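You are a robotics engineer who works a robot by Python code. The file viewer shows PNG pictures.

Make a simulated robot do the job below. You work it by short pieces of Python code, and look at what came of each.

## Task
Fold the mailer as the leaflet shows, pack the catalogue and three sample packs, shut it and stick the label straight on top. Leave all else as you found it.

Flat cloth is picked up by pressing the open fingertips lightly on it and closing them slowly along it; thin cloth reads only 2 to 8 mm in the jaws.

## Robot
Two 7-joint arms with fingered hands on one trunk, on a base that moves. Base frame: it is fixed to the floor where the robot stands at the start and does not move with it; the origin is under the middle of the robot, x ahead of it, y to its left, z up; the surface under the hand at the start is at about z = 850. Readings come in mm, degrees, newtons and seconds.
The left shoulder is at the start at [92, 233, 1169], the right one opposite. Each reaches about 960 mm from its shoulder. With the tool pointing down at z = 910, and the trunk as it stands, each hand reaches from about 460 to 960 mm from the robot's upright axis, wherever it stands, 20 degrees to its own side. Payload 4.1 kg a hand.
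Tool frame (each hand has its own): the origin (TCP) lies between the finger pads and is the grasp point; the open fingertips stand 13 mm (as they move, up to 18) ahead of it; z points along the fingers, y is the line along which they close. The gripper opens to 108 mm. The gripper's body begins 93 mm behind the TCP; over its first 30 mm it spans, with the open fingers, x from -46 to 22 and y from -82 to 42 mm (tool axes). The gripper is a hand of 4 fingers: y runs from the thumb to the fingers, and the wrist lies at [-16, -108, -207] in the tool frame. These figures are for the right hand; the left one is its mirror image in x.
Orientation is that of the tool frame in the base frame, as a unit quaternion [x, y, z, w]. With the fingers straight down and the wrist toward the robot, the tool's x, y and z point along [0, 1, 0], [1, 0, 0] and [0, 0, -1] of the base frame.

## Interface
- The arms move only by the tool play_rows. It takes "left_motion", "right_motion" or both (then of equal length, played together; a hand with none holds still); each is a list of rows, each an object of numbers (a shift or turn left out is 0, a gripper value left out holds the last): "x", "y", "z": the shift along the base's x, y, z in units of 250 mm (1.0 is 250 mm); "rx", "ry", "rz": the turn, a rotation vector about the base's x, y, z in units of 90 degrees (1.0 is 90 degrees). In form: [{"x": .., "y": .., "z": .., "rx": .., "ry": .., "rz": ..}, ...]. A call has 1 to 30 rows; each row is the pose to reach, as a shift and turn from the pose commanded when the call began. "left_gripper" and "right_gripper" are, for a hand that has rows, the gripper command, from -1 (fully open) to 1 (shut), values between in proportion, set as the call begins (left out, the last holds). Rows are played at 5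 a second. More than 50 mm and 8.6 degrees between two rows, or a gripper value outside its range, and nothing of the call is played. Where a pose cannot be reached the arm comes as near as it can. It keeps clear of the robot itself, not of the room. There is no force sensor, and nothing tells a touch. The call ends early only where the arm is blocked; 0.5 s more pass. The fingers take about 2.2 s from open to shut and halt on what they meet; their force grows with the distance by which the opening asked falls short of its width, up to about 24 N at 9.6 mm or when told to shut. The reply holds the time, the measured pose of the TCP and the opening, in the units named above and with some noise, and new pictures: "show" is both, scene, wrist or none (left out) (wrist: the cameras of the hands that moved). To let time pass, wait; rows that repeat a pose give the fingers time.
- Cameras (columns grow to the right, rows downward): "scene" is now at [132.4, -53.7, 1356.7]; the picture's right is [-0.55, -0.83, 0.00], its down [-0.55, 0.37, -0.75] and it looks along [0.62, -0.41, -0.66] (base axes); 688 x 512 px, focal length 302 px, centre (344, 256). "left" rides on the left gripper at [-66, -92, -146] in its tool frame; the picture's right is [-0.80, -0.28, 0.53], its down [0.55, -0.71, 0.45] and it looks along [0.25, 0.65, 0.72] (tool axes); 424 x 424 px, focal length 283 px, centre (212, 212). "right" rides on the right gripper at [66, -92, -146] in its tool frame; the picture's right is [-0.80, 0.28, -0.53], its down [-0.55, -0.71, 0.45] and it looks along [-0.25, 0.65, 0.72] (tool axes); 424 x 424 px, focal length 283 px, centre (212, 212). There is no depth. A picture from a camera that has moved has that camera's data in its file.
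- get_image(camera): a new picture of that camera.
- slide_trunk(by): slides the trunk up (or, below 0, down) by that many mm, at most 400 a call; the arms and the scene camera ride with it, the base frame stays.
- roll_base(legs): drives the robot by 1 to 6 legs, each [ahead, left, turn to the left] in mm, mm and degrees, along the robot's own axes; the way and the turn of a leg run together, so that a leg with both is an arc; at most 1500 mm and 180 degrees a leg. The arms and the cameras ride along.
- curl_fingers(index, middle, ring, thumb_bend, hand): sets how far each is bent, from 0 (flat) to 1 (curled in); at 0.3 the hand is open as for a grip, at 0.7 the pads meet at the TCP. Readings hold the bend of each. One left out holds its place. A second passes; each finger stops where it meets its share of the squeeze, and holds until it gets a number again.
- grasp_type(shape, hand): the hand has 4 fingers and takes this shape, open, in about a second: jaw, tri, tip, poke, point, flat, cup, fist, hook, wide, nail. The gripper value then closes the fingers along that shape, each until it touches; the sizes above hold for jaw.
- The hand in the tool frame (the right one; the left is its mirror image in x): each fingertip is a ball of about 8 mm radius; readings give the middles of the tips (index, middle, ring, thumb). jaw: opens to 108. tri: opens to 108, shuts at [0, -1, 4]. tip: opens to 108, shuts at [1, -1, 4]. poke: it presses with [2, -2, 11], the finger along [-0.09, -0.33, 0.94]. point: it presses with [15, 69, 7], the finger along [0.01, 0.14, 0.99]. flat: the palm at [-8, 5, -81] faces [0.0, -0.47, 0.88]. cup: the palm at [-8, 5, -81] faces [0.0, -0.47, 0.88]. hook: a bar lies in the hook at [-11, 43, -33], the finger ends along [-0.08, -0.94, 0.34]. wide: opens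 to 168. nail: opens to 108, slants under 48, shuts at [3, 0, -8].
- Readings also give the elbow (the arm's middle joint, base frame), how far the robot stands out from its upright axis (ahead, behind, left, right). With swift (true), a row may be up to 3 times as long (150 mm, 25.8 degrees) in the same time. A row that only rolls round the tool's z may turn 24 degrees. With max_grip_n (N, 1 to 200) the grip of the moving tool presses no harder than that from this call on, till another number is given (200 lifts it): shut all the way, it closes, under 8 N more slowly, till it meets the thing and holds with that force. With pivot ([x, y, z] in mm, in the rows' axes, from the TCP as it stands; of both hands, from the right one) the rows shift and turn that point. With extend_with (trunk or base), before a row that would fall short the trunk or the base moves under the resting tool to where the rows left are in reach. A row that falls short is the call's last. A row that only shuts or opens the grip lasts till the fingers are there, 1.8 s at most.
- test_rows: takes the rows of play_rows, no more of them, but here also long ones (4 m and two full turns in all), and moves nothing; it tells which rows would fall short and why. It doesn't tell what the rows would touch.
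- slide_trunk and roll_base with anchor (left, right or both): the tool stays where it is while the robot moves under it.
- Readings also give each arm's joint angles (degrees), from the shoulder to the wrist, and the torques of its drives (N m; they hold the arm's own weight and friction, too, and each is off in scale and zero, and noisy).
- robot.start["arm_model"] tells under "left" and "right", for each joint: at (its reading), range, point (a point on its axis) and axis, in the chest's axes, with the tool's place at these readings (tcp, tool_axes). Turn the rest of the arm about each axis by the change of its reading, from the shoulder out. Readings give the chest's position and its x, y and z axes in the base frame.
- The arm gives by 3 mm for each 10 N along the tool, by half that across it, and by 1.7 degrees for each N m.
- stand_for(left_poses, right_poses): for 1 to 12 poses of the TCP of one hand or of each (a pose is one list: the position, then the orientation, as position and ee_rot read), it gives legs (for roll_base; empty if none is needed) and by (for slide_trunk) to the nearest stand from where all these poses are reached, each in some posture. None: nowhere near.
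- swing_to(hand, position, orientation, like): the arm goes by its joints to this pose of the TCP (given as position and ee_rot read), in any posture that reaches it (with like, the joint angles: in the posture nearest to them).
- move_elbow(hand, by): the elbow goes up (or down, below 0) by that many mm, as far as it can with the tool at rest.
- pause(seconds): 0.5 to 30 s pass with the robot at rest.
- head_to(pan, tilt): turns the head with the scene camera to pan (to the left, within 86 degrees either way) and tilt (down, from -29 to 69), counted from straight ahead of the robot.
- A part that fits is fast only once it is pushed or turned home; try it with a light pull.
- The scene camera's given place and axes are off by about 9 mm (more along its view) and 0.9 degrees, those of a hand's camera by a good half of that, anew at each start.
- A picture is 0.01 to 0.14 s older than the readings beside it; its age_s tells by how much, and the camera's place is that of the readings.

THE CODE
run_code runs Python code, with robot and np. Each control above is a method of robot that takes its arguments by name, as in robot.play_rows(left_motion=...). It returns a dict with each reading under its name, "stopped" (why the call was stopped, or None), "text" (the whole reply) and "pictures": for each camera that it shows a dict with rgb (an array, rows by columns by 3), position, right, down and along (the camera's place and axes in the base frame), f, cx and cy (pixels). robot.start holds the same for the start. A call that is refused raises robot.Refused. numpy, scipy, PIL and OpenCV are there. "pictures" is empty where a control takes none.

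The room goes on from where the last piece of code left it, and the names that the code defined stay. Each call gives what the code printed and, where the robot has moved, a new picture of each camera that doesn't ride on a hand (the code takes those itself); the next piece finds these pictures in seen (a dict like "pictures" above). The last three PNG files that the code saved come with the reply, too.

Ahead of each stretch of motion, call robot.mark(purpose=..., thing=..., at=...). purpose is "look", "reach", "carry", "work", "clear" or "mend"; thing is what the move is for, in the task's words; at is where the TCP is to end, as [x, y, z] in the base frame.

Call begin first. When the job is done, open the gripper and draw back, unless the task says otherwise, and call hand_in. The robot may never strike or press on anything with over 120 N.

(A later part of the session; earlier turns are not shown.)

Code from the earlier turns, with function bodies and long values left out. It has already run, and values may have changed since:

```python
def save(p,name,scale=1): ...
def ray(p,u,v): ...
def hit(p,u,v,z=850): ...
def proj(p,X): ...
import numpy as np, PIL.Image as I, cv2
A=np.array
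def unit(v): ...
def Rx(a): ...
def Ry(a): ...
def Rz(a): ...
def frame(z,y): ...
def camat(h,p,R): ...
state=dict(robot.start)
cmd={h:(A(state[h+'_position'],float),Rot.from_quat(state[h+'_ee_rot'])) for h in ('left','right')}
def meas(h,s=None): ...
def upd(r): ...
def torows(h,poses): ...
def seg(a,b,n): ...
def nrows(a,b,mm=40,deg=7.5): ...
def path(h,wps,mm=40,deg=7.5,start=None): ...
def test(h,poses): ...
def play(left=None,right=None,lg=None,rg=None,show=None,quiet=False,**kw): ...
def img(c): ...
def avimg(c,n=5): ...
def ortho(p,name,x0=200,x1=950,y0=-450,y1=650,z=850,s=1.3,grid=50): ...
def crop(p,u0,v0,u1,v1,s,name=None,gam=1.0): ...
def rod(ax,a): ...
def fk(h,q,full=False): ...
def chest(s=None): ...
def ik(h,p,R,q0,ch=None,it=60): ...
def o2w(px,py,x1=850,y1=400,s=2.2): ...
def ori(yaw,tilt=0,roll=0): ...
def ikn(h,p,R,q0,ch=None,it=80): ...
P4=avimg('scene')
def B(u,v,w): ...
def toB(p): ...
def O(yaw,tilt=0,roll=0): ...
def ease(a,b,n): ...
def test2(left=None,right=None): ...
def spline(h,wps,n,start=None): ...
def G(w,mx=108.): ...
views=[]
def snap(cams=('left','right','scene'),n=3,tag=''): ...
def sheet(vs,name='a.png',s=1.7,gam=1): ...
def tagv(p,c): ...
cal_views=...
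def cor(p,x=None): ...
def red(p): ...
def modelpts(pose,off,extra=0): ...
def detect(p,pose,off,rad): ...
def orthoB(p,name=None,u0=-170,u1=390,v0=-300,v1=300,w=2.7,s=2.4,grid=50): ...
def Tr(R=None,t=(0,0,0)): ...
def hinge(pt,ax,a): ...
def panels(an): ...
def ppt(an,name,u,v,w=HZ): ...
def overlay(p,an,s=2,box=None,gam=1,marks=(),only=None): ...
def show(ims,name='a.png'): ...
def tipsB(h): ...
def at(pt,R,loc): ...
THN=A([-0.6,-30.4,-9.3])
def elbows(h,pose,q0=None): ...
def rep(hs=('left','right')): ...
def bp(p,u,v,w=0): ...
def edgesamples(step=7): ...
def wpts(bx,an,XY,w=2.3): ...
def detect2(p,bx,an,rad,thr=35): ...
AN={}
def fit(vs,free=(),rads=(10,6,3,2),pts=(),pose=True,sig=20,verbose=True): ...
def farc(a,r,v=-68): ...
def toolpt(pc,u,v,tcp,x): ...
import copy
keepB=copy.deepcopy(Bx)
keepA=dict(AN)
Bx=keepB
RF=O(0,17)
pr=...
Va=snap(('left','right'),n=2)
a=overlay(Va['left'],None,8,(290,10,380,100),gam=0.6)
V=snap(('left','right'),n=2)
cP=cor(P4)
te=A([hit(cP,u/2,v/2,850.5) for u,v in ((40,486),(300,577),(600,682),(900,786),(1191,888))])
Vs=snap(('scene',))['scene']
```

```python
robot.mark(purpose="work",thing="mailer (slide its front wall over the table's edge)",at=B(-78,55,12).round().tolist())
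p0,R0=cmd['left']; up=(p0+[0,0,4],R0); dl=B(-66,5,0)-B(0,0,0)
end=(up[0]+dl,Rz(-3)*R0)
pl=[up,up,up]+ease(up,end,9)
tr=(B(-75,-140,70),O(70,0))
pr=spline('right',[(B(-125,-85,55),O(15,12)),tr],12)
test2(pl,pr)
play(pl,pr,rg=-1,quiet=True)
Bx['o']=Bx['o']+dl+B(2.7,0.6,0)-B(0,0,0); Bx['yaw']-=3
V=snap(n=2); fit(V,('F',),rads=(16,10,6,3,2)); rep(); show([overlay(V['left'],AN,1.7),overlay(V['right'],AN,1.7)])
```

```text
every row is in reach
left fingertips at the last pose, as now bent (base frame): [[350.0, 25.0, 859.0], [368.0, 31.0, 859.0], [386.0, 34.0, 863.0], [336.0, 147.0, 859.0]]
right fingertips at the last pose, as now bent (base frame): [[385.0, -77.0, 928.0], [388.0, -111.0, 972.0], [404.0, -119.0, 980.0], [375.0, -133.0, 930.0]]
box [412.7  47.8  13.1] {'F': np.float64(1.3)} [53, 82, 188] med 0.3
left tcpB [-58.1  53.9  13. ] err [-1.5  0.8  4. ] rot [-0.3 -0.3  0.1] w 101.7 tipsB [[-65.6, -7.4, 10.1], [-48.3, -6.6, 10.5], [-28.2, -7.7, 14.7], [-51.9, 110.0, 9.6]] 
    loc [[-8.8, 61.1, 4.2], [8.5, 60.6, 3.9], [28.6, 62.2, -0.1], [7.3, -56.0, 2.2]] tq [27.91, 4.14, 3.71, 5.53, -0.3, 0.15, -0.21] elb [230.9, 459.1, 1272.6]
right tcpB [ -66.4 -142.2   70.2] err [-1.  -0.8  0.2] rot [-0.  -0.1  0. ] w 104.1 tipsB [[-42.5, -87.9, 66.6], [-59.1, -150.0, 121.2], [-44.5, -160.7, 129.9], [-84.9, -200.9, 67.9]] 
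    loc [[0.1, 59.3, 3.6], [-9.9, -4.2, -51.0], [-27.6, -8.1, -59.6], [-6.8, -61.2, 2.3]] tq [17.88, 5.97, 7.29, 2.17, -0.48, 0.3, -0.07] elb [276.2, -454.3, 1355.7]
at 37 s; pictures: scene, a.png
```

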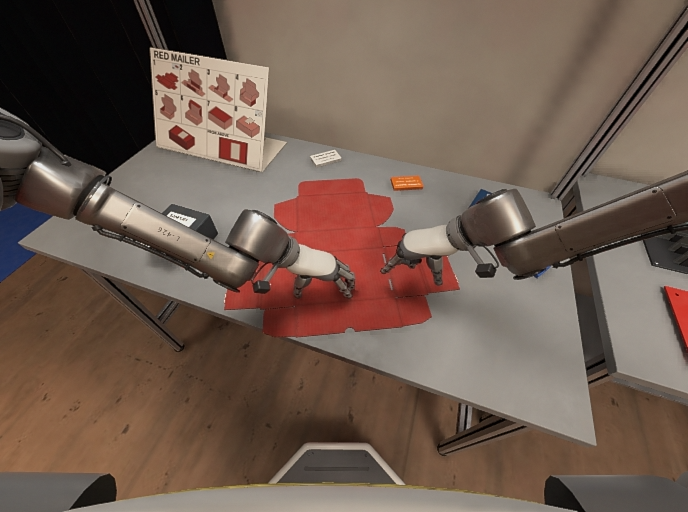

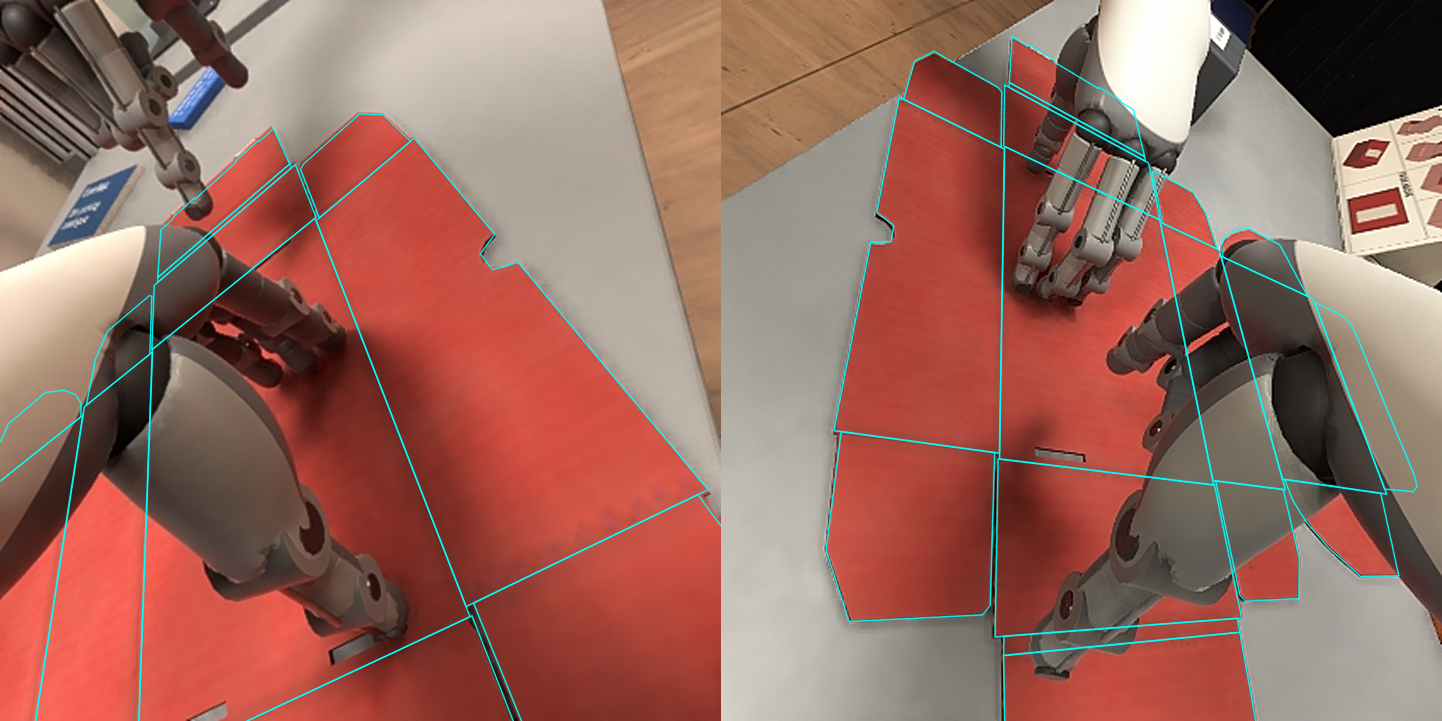

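```python
def BF(f,u,v,w): return A([f[0],f[1],851.])+Rz(f[2]).apply([u,v,w])
def setB(f): Bx['o']=A([f[0],f[1],851.]); Bx['yaw']=f[2]
f0=(Bx['o'][0],Bx['o'][1],Bx['yaw']); f1=(360,45,6.6)
TL=A([6.9,-60.7,2.3]); TRr=A([-6.8,-61.2,2.3])
RL=Rz(6.6)*ori(-70,9); RR_=Rz(6.6)*ori(70,9)
def th(P,R,loc): return (A(P)-R.apply(loc),R)
robot.mark(purpose="mend",thing="mailer (draw its front wall over the table's edge)",at=th(BF(f1,78,240,8),RL,TL)[0].round().tolist())
pl=spline('left',[(cmd['left'][0]+[5,5,30],cmd['left'][1]),th(BF(f0,70,225,40),RL,TL),th(BF(f0,92,240,20),RL,TL)],9)+[th(BF(f0,90,240,10),RL,TL),th(BF(f0,86,240,5),RL,TL)]
pr=spline('right',[th(BF(f0,60,-232,50),RR_,TRr),th(BF(f0,92,-240,20),RR_,TRr)],9)+[th(BF(f0,90,-240,10),RR_,TRr),th(BF(f0,86,-240,6.5),RR_,TRr)]
test2(pl,pr)
play(pl,pr,quiet=True); rep()
V=snap(n=2); fit(V,('F',),rads=(6,3,2)); show([overlay(V['left'],AN,1.7),overlay(V['right'],AN,1.7)])
```

```text
every row is in reach
left fingertips at the last pose, as now bent (base frame): [[480.0, 186.0, 876.0], [497.0, 194.0, 876.0], [513.0, 203.0, 880.0], [442.0, 297.0, 859.0]]
right fingertips at the last pose, as now bent (base frame): [[570.0, -50.0, 875.0], [563.0, -121.0, 919.0], [579.0, -130.0, 927.0], [549.0, -167.0, 858.0]]
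left tcpB [ 92.5 179.5  19.8] err [-0.7 -0.9  3. ] rot [ 0.2 -0.  -0.2] w 108.1 tipsB [[98.1, 118.1, 25.0], [115.9, 121.4, 25.2], [134.6, 126.3, 29.5], [85.2, 239.8, 8.6]] 
    loc [[-8.8, 61.1, 4.2], [9.3, 62.0, 4.2], [28.6, 62.2, -0.1], [6.8, -61.4, 1.8]] tq [33.49, 6.3, 6.07, 3.22, -0.3, 0.68, -0.27] elb [196.8, 500.1, 1297.4]
right tcpB [ 104.4 -184.    18.7] err [-2.3 -0.8  0.4] rot [-0.2  0.1  0.4] w 104.1 tipsB [[130.3, -130.8, 24.2], [108.0, -199.1, 68.5], [121.6, -211.5, 76.4], [84.1, -241.0, 7.1]] 
    loc [[0.1, 59.3, 3.6], [-9.9, -4.2, -51.0], [-27.6, -8.1, -59.6], [-6.8, -61.2, 2.3]] tq [23.27, 9.61, 6.51, -0.51, 0.17, 0.36, -0.03] elb [322.8, -386.8, 1289.2]
box [413.6  48.5  13.1] {'F': np.float64(-1.3)} [69, 69, 244] med 0.26
at 40 s; pictures: scene, a.png
```

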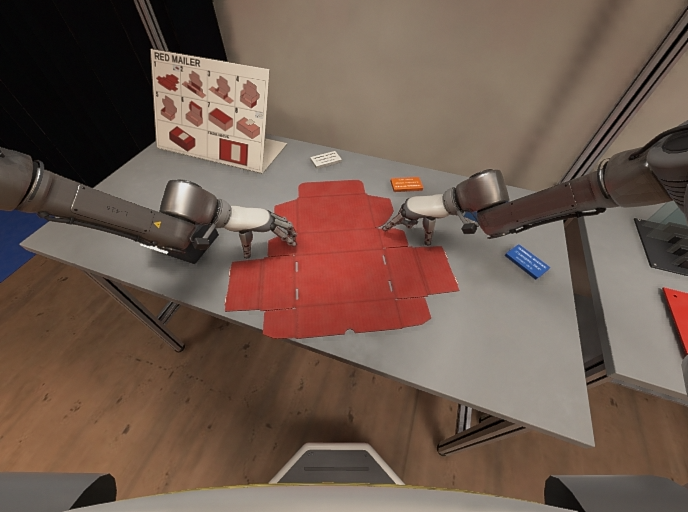

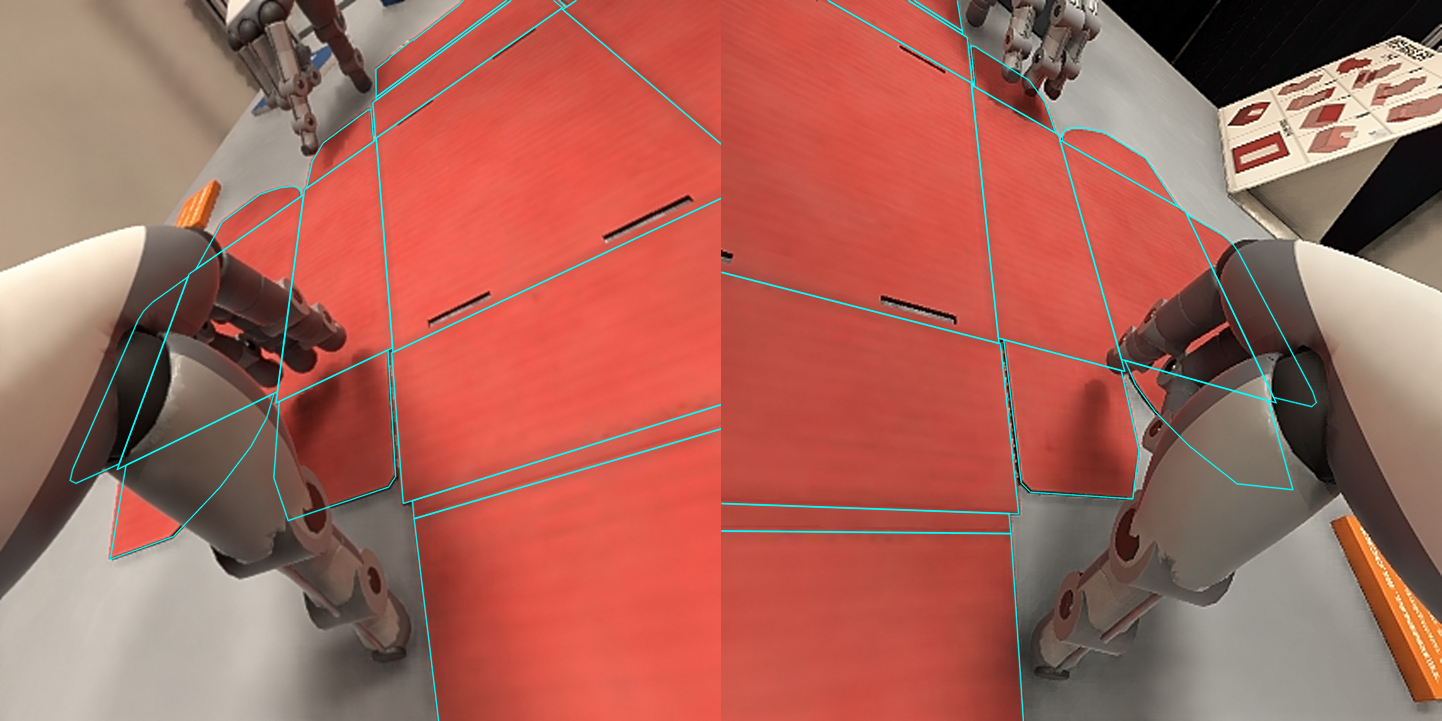

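```python
cmd['left']=(cmd['left'][0]+[-0.6,0.2,2.0],cmd['left'][1]); cmd['right']=(cmd['right'][0]+[-1.3,-0.8,0],cmd['right'][1])
a_l=th(BF(f0,80,240,6.3),RL,TL); a_r=th(BF(f0,78,-240,6.0),RR_,TRr)
pl=[a_l]+ease(a_l,th(BF(f1,75,240,6.3),RL,TL),8); pr=[a_r]+ease(a_r,th(BF(f1,75,-240,6.0),RR_,TRr),8)
play(pl,pr,quiet=True); setB(f1); AN['F']=1
V=snap(n=2); fit(V,(),rads=(16,10,6,3,2)); rep(); show([overlay(V['left'],AN,1.7),overlay(V['right'],AN,1.7)])
```

```text
box [356.2  44.5   6.9] {} [63, 60, 223] med 0.38
left tcpB [ 90.8 180.8  18. ] err [-2.7 -0.4 -0.1] rot [ 0.1  0.1 -0.2] w 108.1 tipsB [[103.0, 120.4, 23.2], [120.3, 125.6, 23.3], [138.4, 132.5, 27.6], [77.0, 240.0, 6.8]] 
    loc [[-8.8, 61.1, 4.2], [9.3, 62.0, 4.2], [28.6, 62.2, -0.1], [6.8, -61.4, 1.8]] tq [30.74, 6.54, 6.47, 4.26, -0.52, 0.74, -0.33] elb [175.7, 522.2, 1285.0]
right tcpB [  91.7 -180.1   17.6] err [-0.4  1.5 -0.2] rot [-0.2 -0.1  0.3] w 104.1 tipsB [[111.8, -124.5, 23.1], [96.8, -194.7, 67.4], [111.6, -205.6, 75.3], [77.5, -238.9, 6.0]] 
    loc [[0.1, 59.3, 3.6], [-9.9, -4.2, -51.0], [-27.6, -8.1, -59.6], [-6.8, -61.2, 2.3]] tq [20.2, 9.47, 7.03, 1.92, -0.16, 0.54, 0.0] elb [282.5, -459.2, 1287.5]
at 43 s; pictures: scene, a.png
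```

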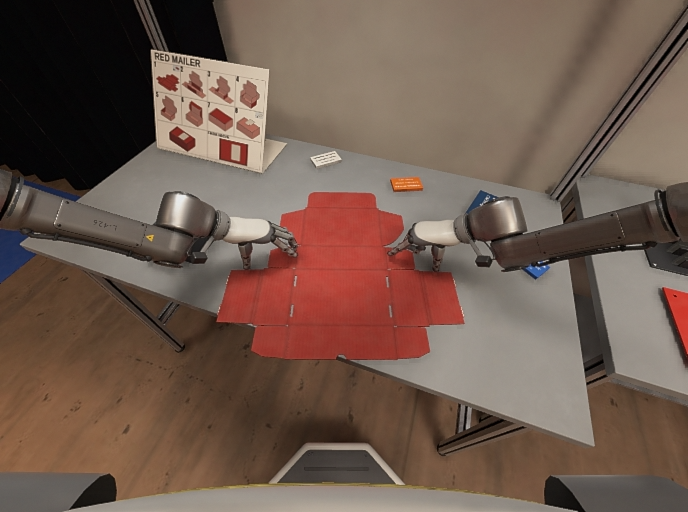

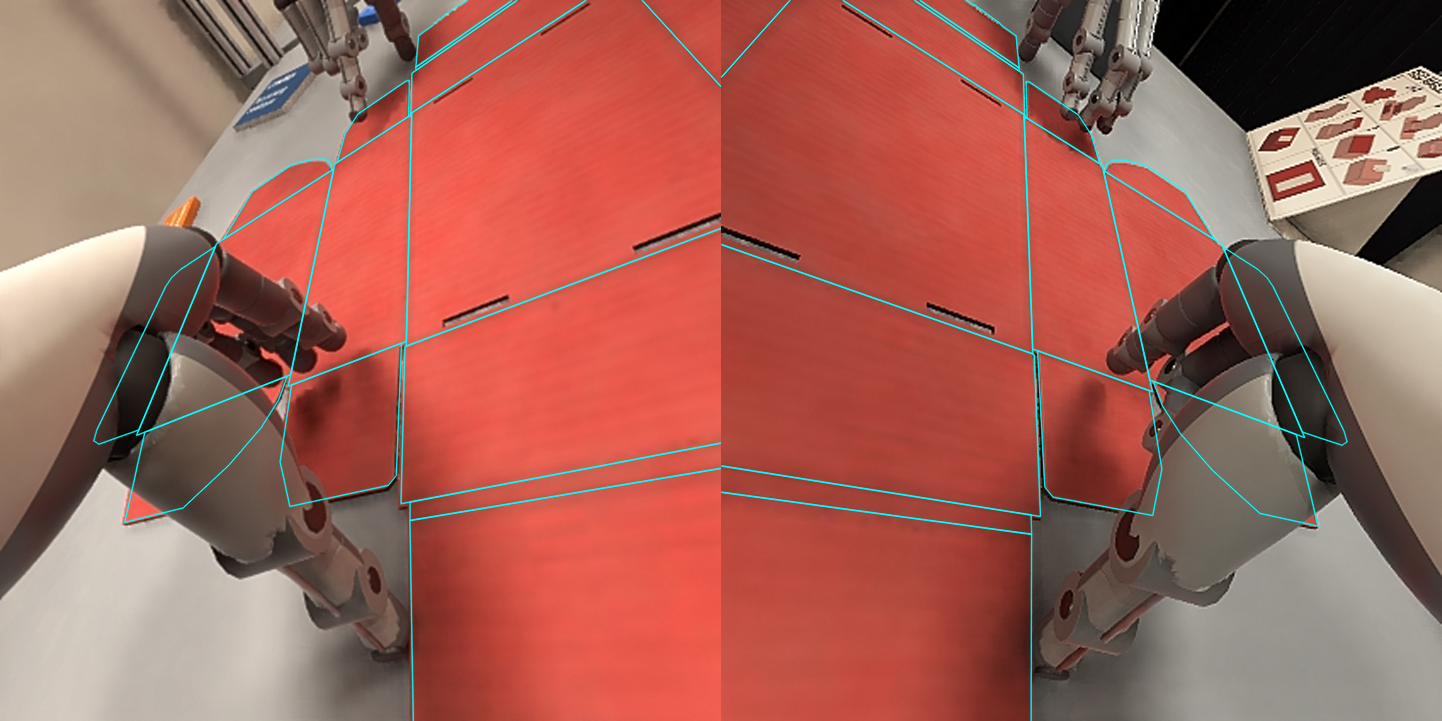

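```python
robot.mark(purpose="reach",thing="mailer's base and front wall",at=B(-140,90,25).round().tolist())
LN=A([0.6,-30.4,-9.3])
pl=path('left',[(B(70,175,60),O(-65,9))],mm=22); pr=path('right',[(B(70,-160,60),O(72,6))],mm=22)
play(pl,pr,quiet=True)
r=robot.grasp_type(shape='nail',hand='left'); upd(r)
RLf=O(-12,24)
pl=spline('left',[(B(-70,130,70),O(-35,15)),at((-170,95,22),RLf,LN)],12)
pr=spline('right',[(B(10,-70,45),O(78,2)),(B(-8,-28,20),O(80,1))],10)+[(B(-8,-28,13),O(80,1)),(B(-8,-28,8.5),O(80,1))]
def farcL(a,rho=65,v=95,offs=9.5):
    a=np.radians(a); return A([-76.3-rho*np.cos(a)-offs*np.sin(a),v,1+rho*np.sin(a)-offs*np.cos(a)])
fold=[at((-170,95,5),RLf,LN),at((-168,95,-8),RLf,LN),at((-154,95,-8.5),RLf,LN),at(farcL(0),RLf,LN)]+[at(farcL(a),O(-12,24-19*min(1,a/90)),LN) for a in range(10,111,10)]
test2(pl+fold,pr+[pr[-1]]*len(fold))
```

```text
every row is in reach
left fingertips at the last pose, as now bent (base frame): [[373.0, 121.0, 912.0], [304.0, 137.0, 959.0], [301.0, 156.0, 967.0], [252.0, 140.0, 903.0]]
right fingertips at the last pose, as now bent (base frame): [[354.0, 75.0, 857.0], [361.0, 10.0, 911.0], [378.0, 5.0, 919.0], [355.0, -46.0, 857.0]]
at 45 s; pictures: scene
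```

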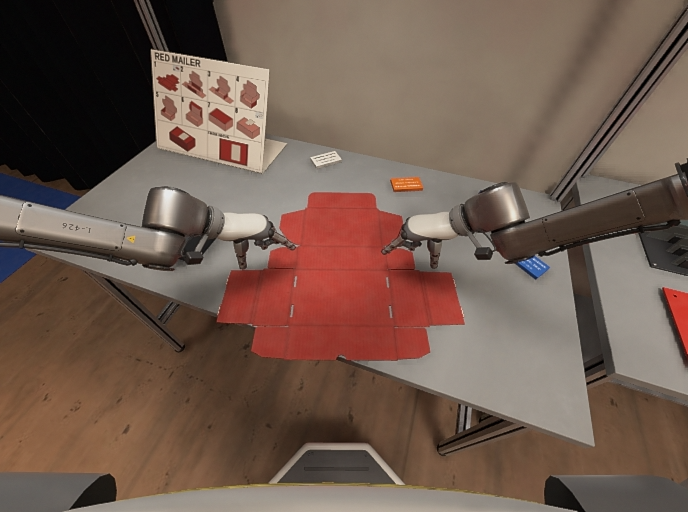

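```python
play(pl,pr,lg=G(44),quiet=True); rep()
V=snap(n=2); fit(V,(),rads=(6,3,2)); show([overlay(V['left'],AN,1.7),overlay(V['right'],AN,1.7)])
print(state['left_joint angles'],state['right_joint angles'])
```

```text
left tcpB [-140.5   88.    26.6] err [-1.3  0.1  0.7] rot [0.  0.2 0.2] w 43.8 tipsB [[-115.9, 81.9, 45.3], [-161.9, 102.1, 70.5], [-165.9, 120.8, 78.4], [-171.2, 95.5, 22.8]] 
    loc [[-0.9, 30.7, -6.9], [9.4, -4.1, -49.8], [26.9, -8.0, -60.1], [1.1, -30.4, -9.2]] tq [9.14, 3.64, 1.64, 9.82, -1.66, 0.3, -0.24] elb [-59.6, 466.0, 968.0]
right tcpB [ -8.6 -27.1  11.2] err [-0.6  0.9  2.7] rot [-0.2  0.1 -0.2] w 105.8 tipsB [[1.8, 31.3, 8.4], [0.3, -33.7, 62.1], [17.0, -40.8, 70.7], [-12.0, -90.4, 8.3]] 
    loc [[0.1, 59.3, 3.6], [-9.9, -4.2, -51.0], [-27.6, -8.1, -59.6], [-7.9, -62.9, 2.0]] tq [18.77, 7.49, 5.56, 2.87, -0.35, -0.11, -0.09] elb [329.5, -369.1, 1271.9]
box [354.7  44.4   6.8] {} [75, 38, 199] med 0.25
[10.0, 40.0, -83.8, 134.5, -46.0, -81.8, 79.5] [80.3, 46.7, -119.0, 115.1, 23.0, -13.3, 52.0]
at 50 s; pictures: scene, a.png
```

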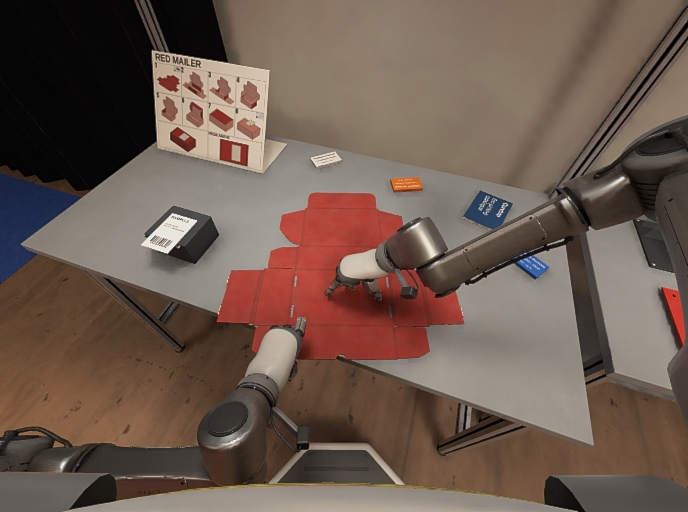

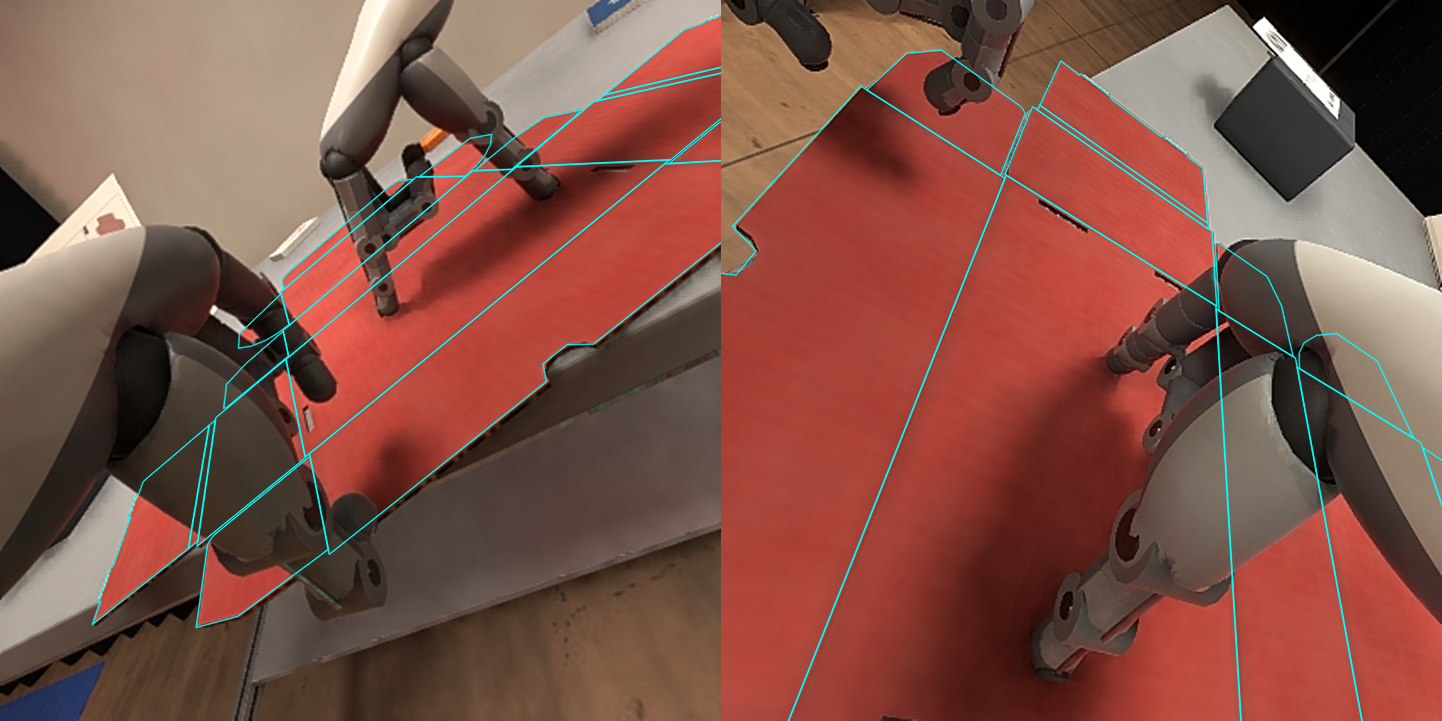

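```python
robot.mark(purpose="work",thing="mailer's front wall",at=B(-35,90,60).round().tolist())
fold=[at((-170,95,5),RLf,LN),at((-167,95,-8.5),RLf,LN),at((-154,95,-9),RLf,LN),at(farcL(0),RLf,LN)]+[at(farcL(a),O(-12,24-19*min(1,a/90)),LN) for a in range(10,51,10)]
play(fold,None,quiet=True); rep()
V=snap(n=2); AN['F']=52; fit(V,('F',),rads=(16,10,6,3,2)); show([overlay(V['left'],AN,1.7),overlay(V['right'],AN,1.7)])
```

```text
left tcpB [-97.5  89.   41.2] err [-3.1  1.1 -1.5] rot [-0.1 -0.2 -0.1] w 46.2 tipsB [[-70.1, 82.1, 55.2], [-110.9, 101.5, 88.6], [-113.3, 119.9, 97.7], [-130.3, 98.4, 40.6]] 
    loc [[-0.9, 30.7, -6.9], [9.4, -4.1, -49.8], [26.9, -8.0, -60.1], [2.3, -33.2, -7.5]] tq [17.83, 1.37, 4.7, 10.63, -2.58, 0.75, -0.19] elb [5.7, 461.5, 980.1]
right tcpB [ -5.1 -25.6  13.6] err [1.4 2.5 5.1] rot [-0.1 -0.2 -0.3] w 99.1 tipsB [[6.9, 36.3, 12.7], [3.6, -32.2, 64.6], [20.2, -39.3, 73.2], [-8.5, -88.8, 10.6]] 
    loc [[-0.8, 63.0, 1.9], [-9.9, -4.2, -51.0], [-27.6, -8.1, -59.6], [-7.9, -62.9, 2.0]] tq [14.1, 7.34, 3.38, 2.84, -0.21, -0.11, -0.17] elb [332.5, -366.0, 1274.2]
box [358.4  45.    6.3] {'F': np.float64(42.4)} [50, 16, 190] med 0.28
at 53 s; pictures: scene, a.png
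```

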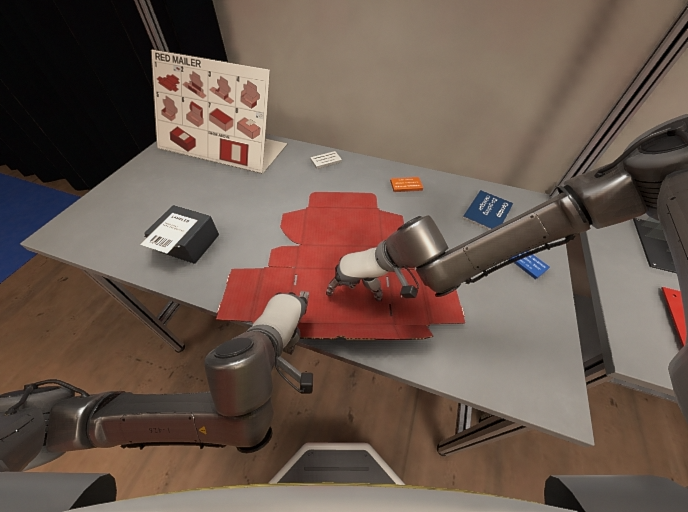

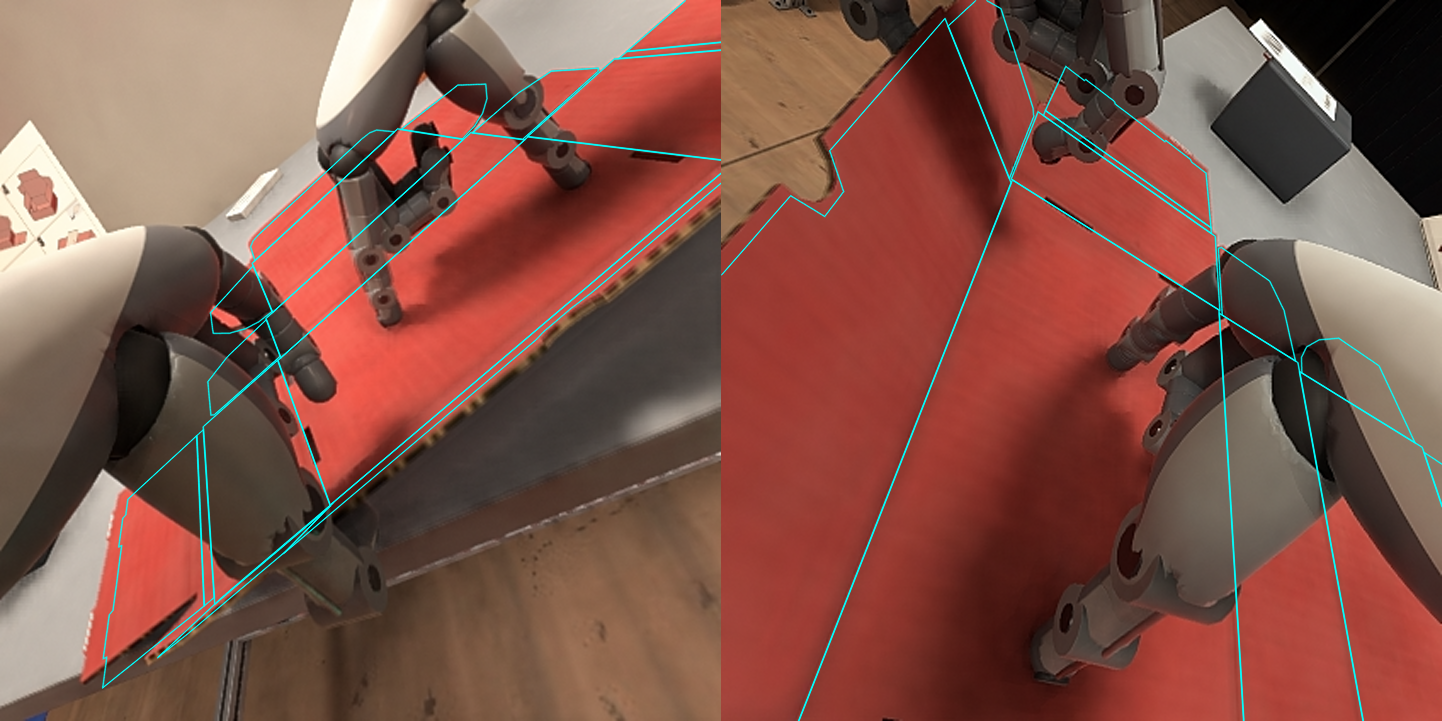

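```python
fit(V,('F','rx','ry','dz'),rads=(8,4,2),sig=8)
for k in ('rx','ry','dz'): AN[k]=0
fold=[at(farcL(a),O(-12,24-19*min(1,a/90)),LN) for a in range(60,121,10)]
play(fold,[(cmd['right'][0]+[0,0,-2],cmd['right'][1])],quiet=True); rep()
V=snap(n=2); AN['F']=112; fit(V,('F',),rads=(16,10,6,3,2)); show([overlay(V['left'],AN,1.7),overlay(V['right'],AN,1.7)])
```

```text
box [358.1  43.1   6.7] {'F': np.float64(41.0), 'rx': np.float64(0.5), 'ry': np.float64(-0.1), 'dz': np.float64(0.7)} [54, 27, 192] med 0.3
left tcpB [-25.7  89.3  58.7] err [-4.   1.3  3.3] rot [ 0.   0.  -0.3] w 42.8 tipsB [[3.4, 82.0, 68.2], [-31.9, 100.2, 108.0], [-32.8, 118.3, 117.9], [-54.0, 96.4, 65.3]] 
    loc [[-0.9, 30.7, -6.9], [9.4, -4.1, -49.8], [26.9, -8.0, -60.1], [0.9, -28.5, -9.1]] tq [20.52, 3.78, 6.05, 7.46, -2.07, 0.13, -0.34] elb [75.1, 452.9, 1009.7]
right tcpB [ -8.4 -24.7  11.8] err [1.3 1.7 5.3] rot [-0.2 -0.3 -0.3] w 96.3 tipsB [[1.6, 29.5, 8.0], [0.2, -31.2, 62.8], [16.9, -38.3, 71.4], [-12.0, -83.8, 8.9]] 
    loc [[-0.2, 55.0, 4.6], [-9.9, -4.2, -51.0], [-27.6, -8.1, -59.6], [-6.9, -58.9, 2.1]] tq [14.77, 7.36, 2.23, 3.71, 0.08, 0.05, -0.03] elb [334.4, -368.2, 1272.7]
box [360.3  45.4   4.5] {'F': np.float64(113.5)} [68, 61, 146] med 0.3
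at 58 s; pictures: scene, a.png
```

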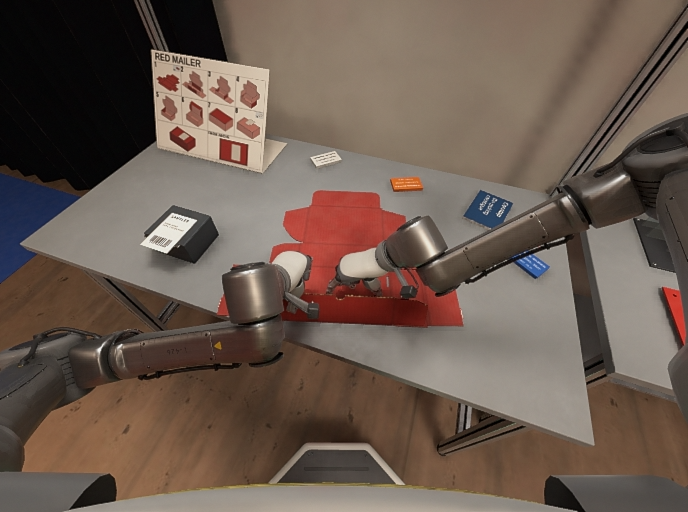

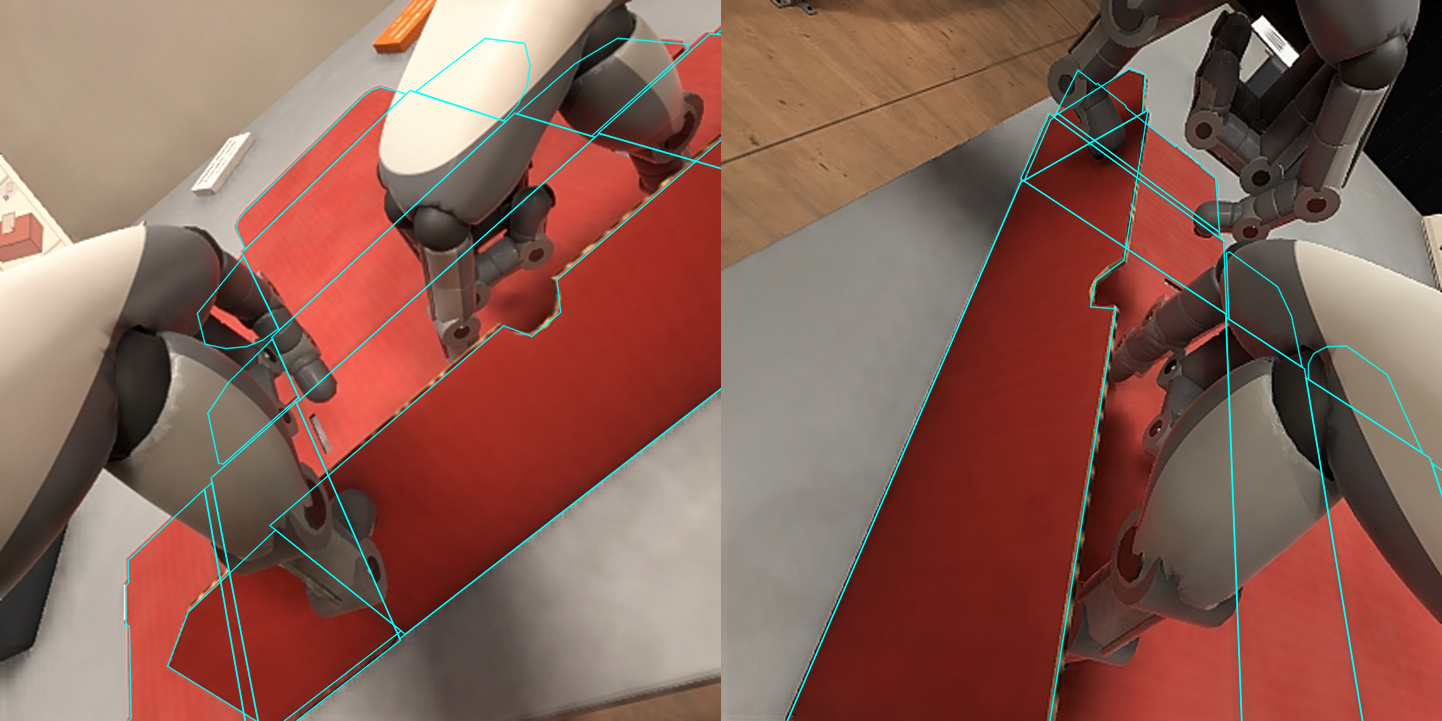

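```python
robot.mark(purpose="clear",thing="mailer's front wall",at=B(-85,90,55).round().tolist())
fold=[at(farcL(a),O(-12,5),LN) for a in (110,100,90,80,72)]
play(fold,None,quiet=True); rep(('left',))
V=snap(n=2); AN['F']=88; fit(V,('F',),rads=(24,16,10,6,3,2)); show([overlay(V['left'],AN,1.7),overlay(V['right'],AN,1.7)])
```

```text
left tcpB [-77.7  86.8  55. ] err [-2.6 -1.2  1.7] rot [ 0.1 -0.1  0.3] w 43.4 tipsB [[-48.5, 79.8, 64.6], [-84.1, 97.6, 104.2], [-85.3, 115.7, 114.2], [-107.4, 93.6, 60.6]] 
    loc [[-0.9, 30.7, -6.9], [9.4, -4.1, -49.8], [26.9, -8.0, -60.1], [0.7, -29.9, -8.3]] tq [16.46, 3.72, 3.5, 8.62, -1.52, 0.41, -0.25] elb [48.2, 462.6, 1002.4]
box [355.4  46.5   3.4] {'F': np.float64(95.5)} [44, 47, 128] med 0.75
at 62 s; pictures: scene, a.png
```

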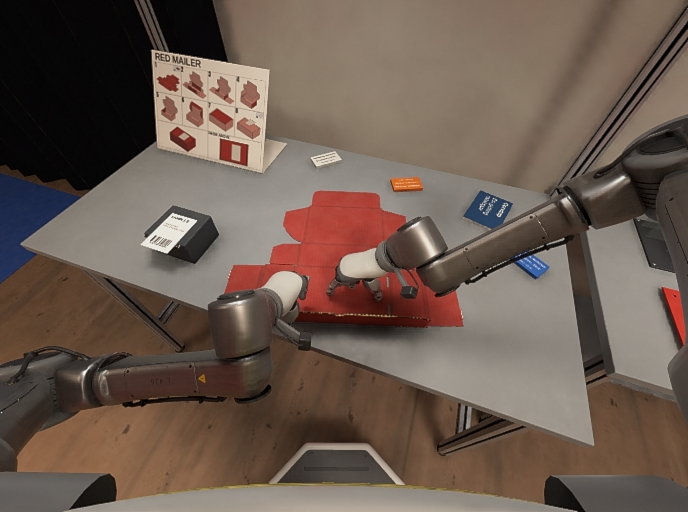

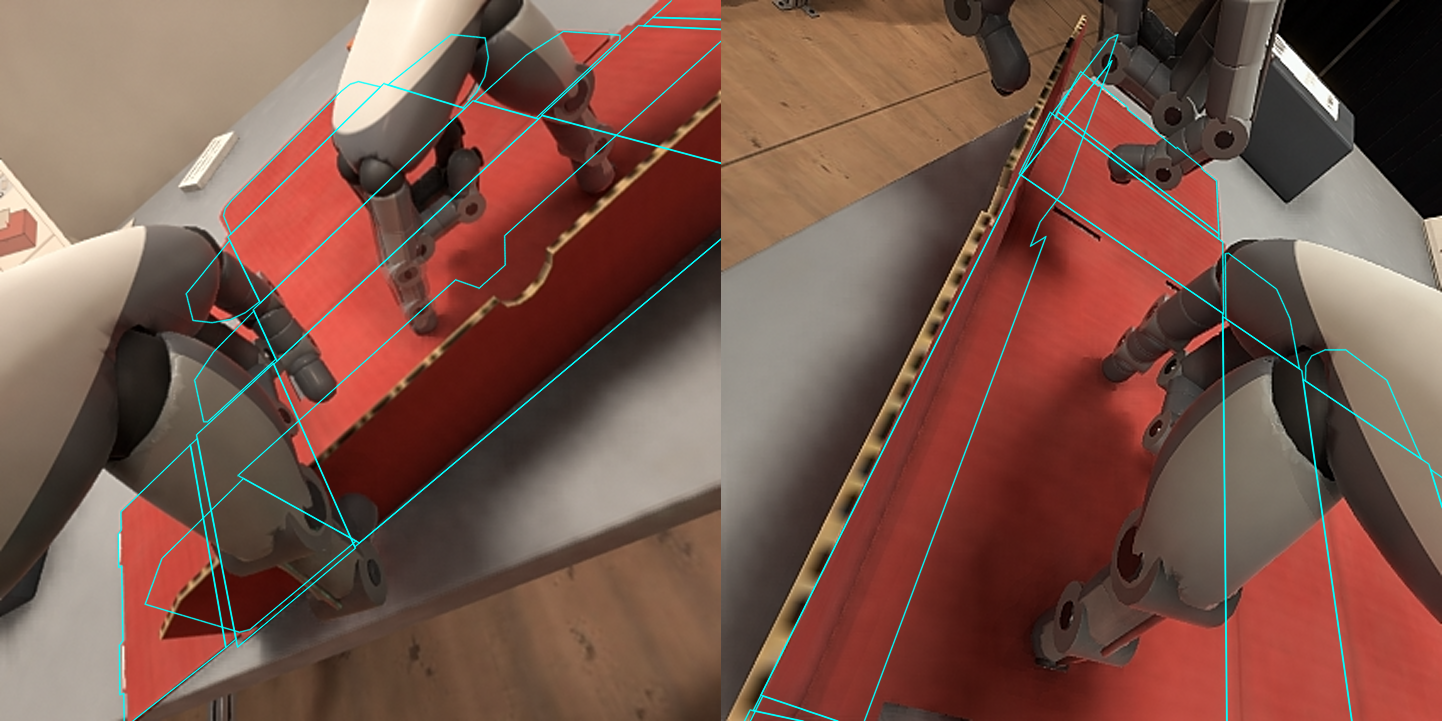

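```python
V=snap(n=2); setB((360.3,45.4,4.5)); AN['F']=77
fit(V,('F',),rads=(6,3,2),pts=[(V['right'],'eFL',(-135.5,189.5),A([(1083-721)/1.7,15/1.7])),(V['left'],'eFL',(-135.5,189.5),A([162/1.7,637/1.7]))]); show([overlay(V['left'],AN,1.7),overlay(V['right'],AN,1.7)]); rep()
```

```text
box [360.7  44.8   4.6] {'F': np.float64(78.6)} [50, 27, 140] med 0.27
left tcpB [-77.9  87.4  55. ] err [-2.6 -1.2  1.7] rot [ 0.1 -0.1  0.3] w 43.4 tipsB [[-48.8, 80.5, 64.6], [-84.4, 98.3, 104.2], [-85.5, 116.4, 114.2], [-107.7, 94.3, 60.6]] 
    loc [[-0.9, 30.7, -6.9], [9.4, -4.1, -49.8], [26.9, -8.0, -60.1], [0.7, -29.9, -8.3]] tq [16.46, 3.72, 3.5, 8.62, -1.52, 0.41, -0.25] elb [48.2, 462.6, 1002.4]
right tcpB [-10.5 -26.3  11.7] err [0.8 1.9 5.2] rot [-0.3 -0.1  0. ] w 94.7 tipsB [[-3.4, 27.9, 8.2], [-1.5, -32.4, 62.7], [15.5, -38.8, 71.2], [-11.6, -85.6, 8.9]] 
    loc [[0.2, 54.7, 4.2], [-9.9, -4.2, -51.0], [-27.6, -8.1, -59.6], [-6.9, -58.9, 2.1]] tq [14.59, 7.34, 3.35, 3.07, -0.05, -0.16, -0.08] elb [332.1, -366.8, 1276.2]
at 65 s; pictures: a.png
```

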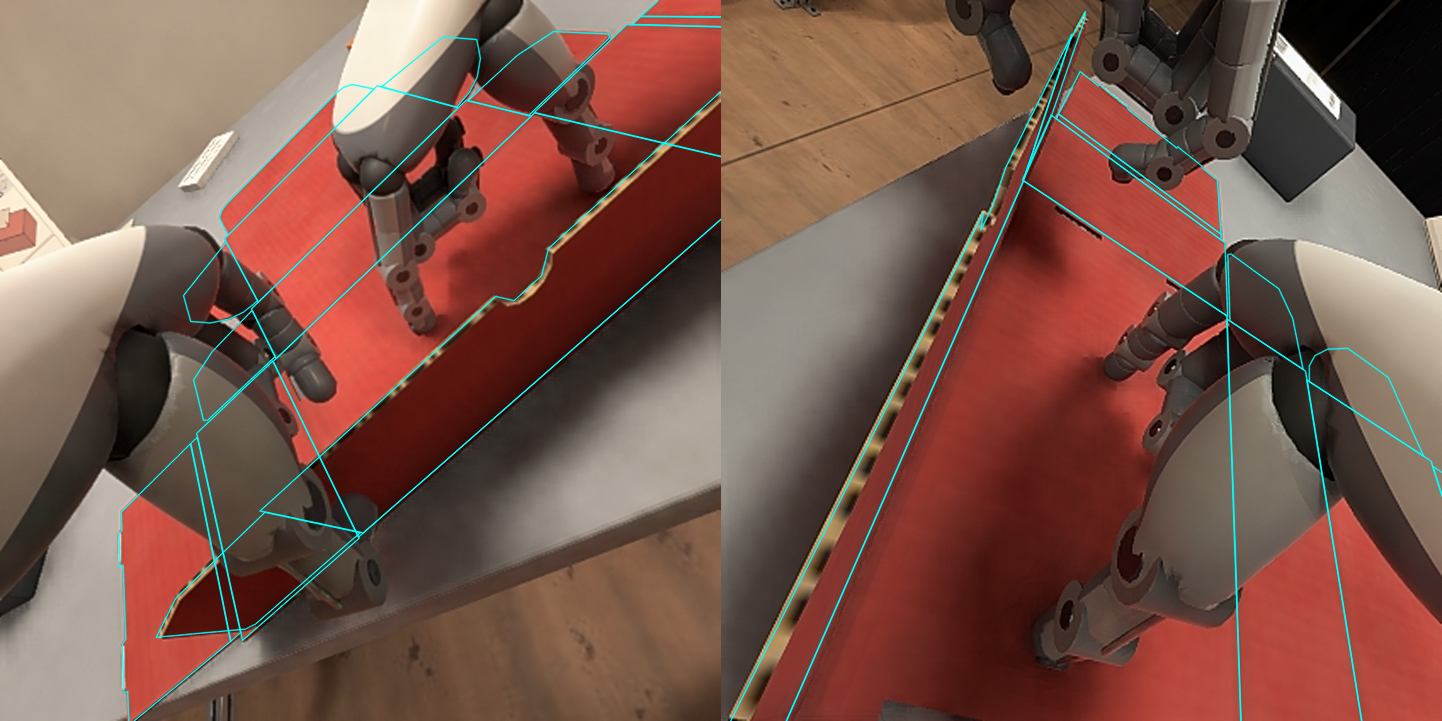

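```python
robot.mark(purpose="work",thing="mailer's front wall",at=B(-15,90,52).round().tolist())
RH=O(86,1)
pr=[(B(-9,-28,20),O(80,1)),(B(3,-28,22),O(84,1)),(B(14,-28,18),RH),(B(14,-28,11),RH),(B(14,-28,7),RH)]
pl=[at(farcL(a),O(-12,5),LN) for a in (72,73,75,77,80,90,100,110,119,126,131)]
play(pl,pr,rg=-1,quiet=True); rep()
V=snap(n=1); AN['F']=126; fit(V,('F',),rads=(10,6,3,2)); show([overlay(V['left'],AN,1.7),overlay(V['right'],AN,1.7)])
```

```text
left tcpB [-12.1  87.   49.2] err [-1.5 -1.  -0.5] rot [-0.2  0.2  0.1] w 45.1 tipsB [[17.1, 79.9, 58.7], [-18.1, 98.1, 98.4], [-19.2, 116.2, 108.3], [-42.5, 95.1, 55.8]] 
    loc [[-0.9, 30.7, -6.9], [9.4, -4.1, -49.8], [26.9, -8.0, -60.1], [1.6, -30.8, -9.2]] tq [21.61, 2.6, 5.17, 7.62, -1.62, 0.85, -0.24] elb [81.1, 464.6, 1017.6]
right tcpB [ 14.2 -29.   10.1] err [ 0.2 -1.   3.1] rot [-0.6 -0.2  0.3] w 101.1 tipsB [[18.4, 34.2, 7.5], [23.6, -34.3, 61.1], [41.0, -39.3, 69.7], [17.7, -92.0, 7.6]] 
    loc [[-0.1, 63.3, 3.1], [-9.9, -4.2, -51.0], [-27.6, -8.1, -59.6], [-7.5, -62.6, 2.0]] tq [16.52, 6.85, 5.1, 2.81, -0.27, 0.49, -0.09] elb [341.7, -343.6, 1295.0]
box [364.9  45.6   2.1] {'F': np.float64(123.4)} [78, 106, 204] med 0.39
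at 68 s; pictures: scene, a.png
```

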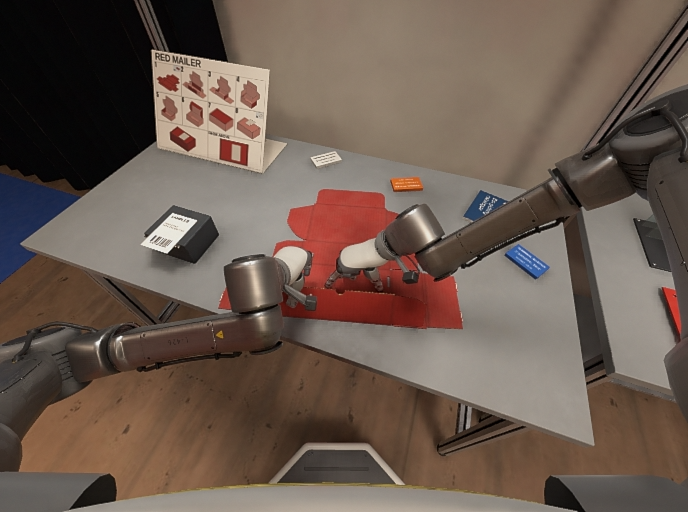

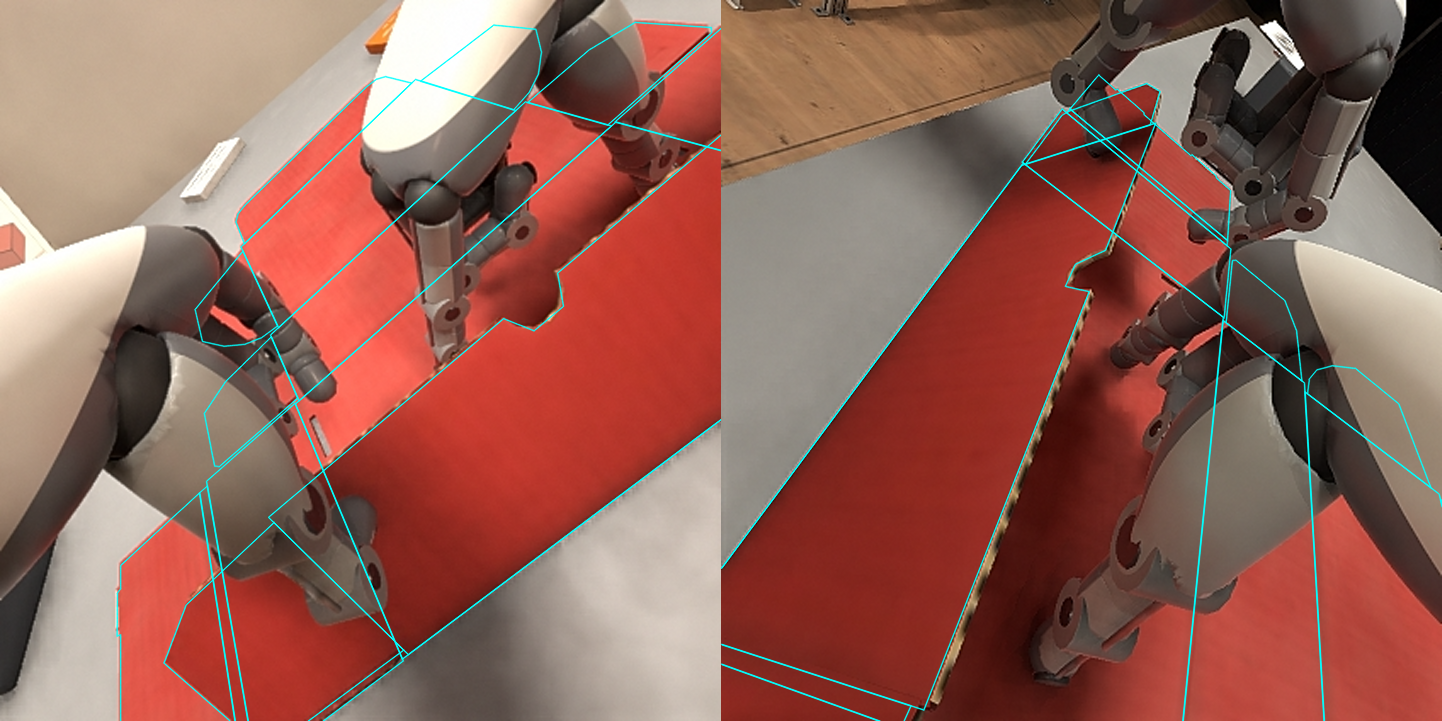

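```python
pl=[at(farcL(a),O(-12,5),LN) for a in (135,136,122,105,90)]+[at(farcL(80)+[-3,-8,10],O(-8,3),LN),at(farcL(80)+[-8,-20,22],O(-4,1),LN)]
play(pl,None,quiet=True)
V=snap(n=1); AN['F']=90; fit(V,('F',),rads=(10,6,3,2)); rep(); show([overlay(V['left'],AN,1.7),overlay(V['right'],AN,1.7)])
```

```text
box [372.   47.   -1.2] {'F': np.float64(87.1)} [68, 28, 154] med 0.25
left tcpB [-87.5  66.   75.4] err [-1.8 -0.2 -1.2] rot [ 0.2 -0.1 -0. ] w 43.5 tipsB [[-56.9, 64.7, 82.9], [-92.4, 75.3, 125.1], [-96.3, 92.9, 135.4], [-117.0, 67.6, 83.5]] 
    loc [[-0.9, 30.7, -6.9], [9.4, -4.1, -49.8], [26.9, -8.0, -60.1], [1.2, -29.4, -8.7]] tq [20.37, 1.97, 4.43, 8.38, -1.44, 0.28, -0.29] elb [85.0, 433.7, 996.3]
right tcpB [  6.4 -29.2  11.3] err [ 0.9 -0.3  4.3] rot [-0.5 -0.3  0.3] w 103.4 tipsB [[4.0, 33.0, 8.5], [16.3, -33.4, 62.3], [34.1, -36.7, 70.9], [15.9, -89.0, 8.7]] 
    loc [[0.1, 62.2, 3.3], [-9.9, -4.2, -51.0], [-27.6, -8.1, -59.6], [-7.2, -60.2, 2.1]] tq [17.29, 5.73, 4.55, 2.79, -0.09, 0.17, 0.09] elb [339.6, -346.2, 1295.5]
at 70 s; pictures: scene, a.png
```

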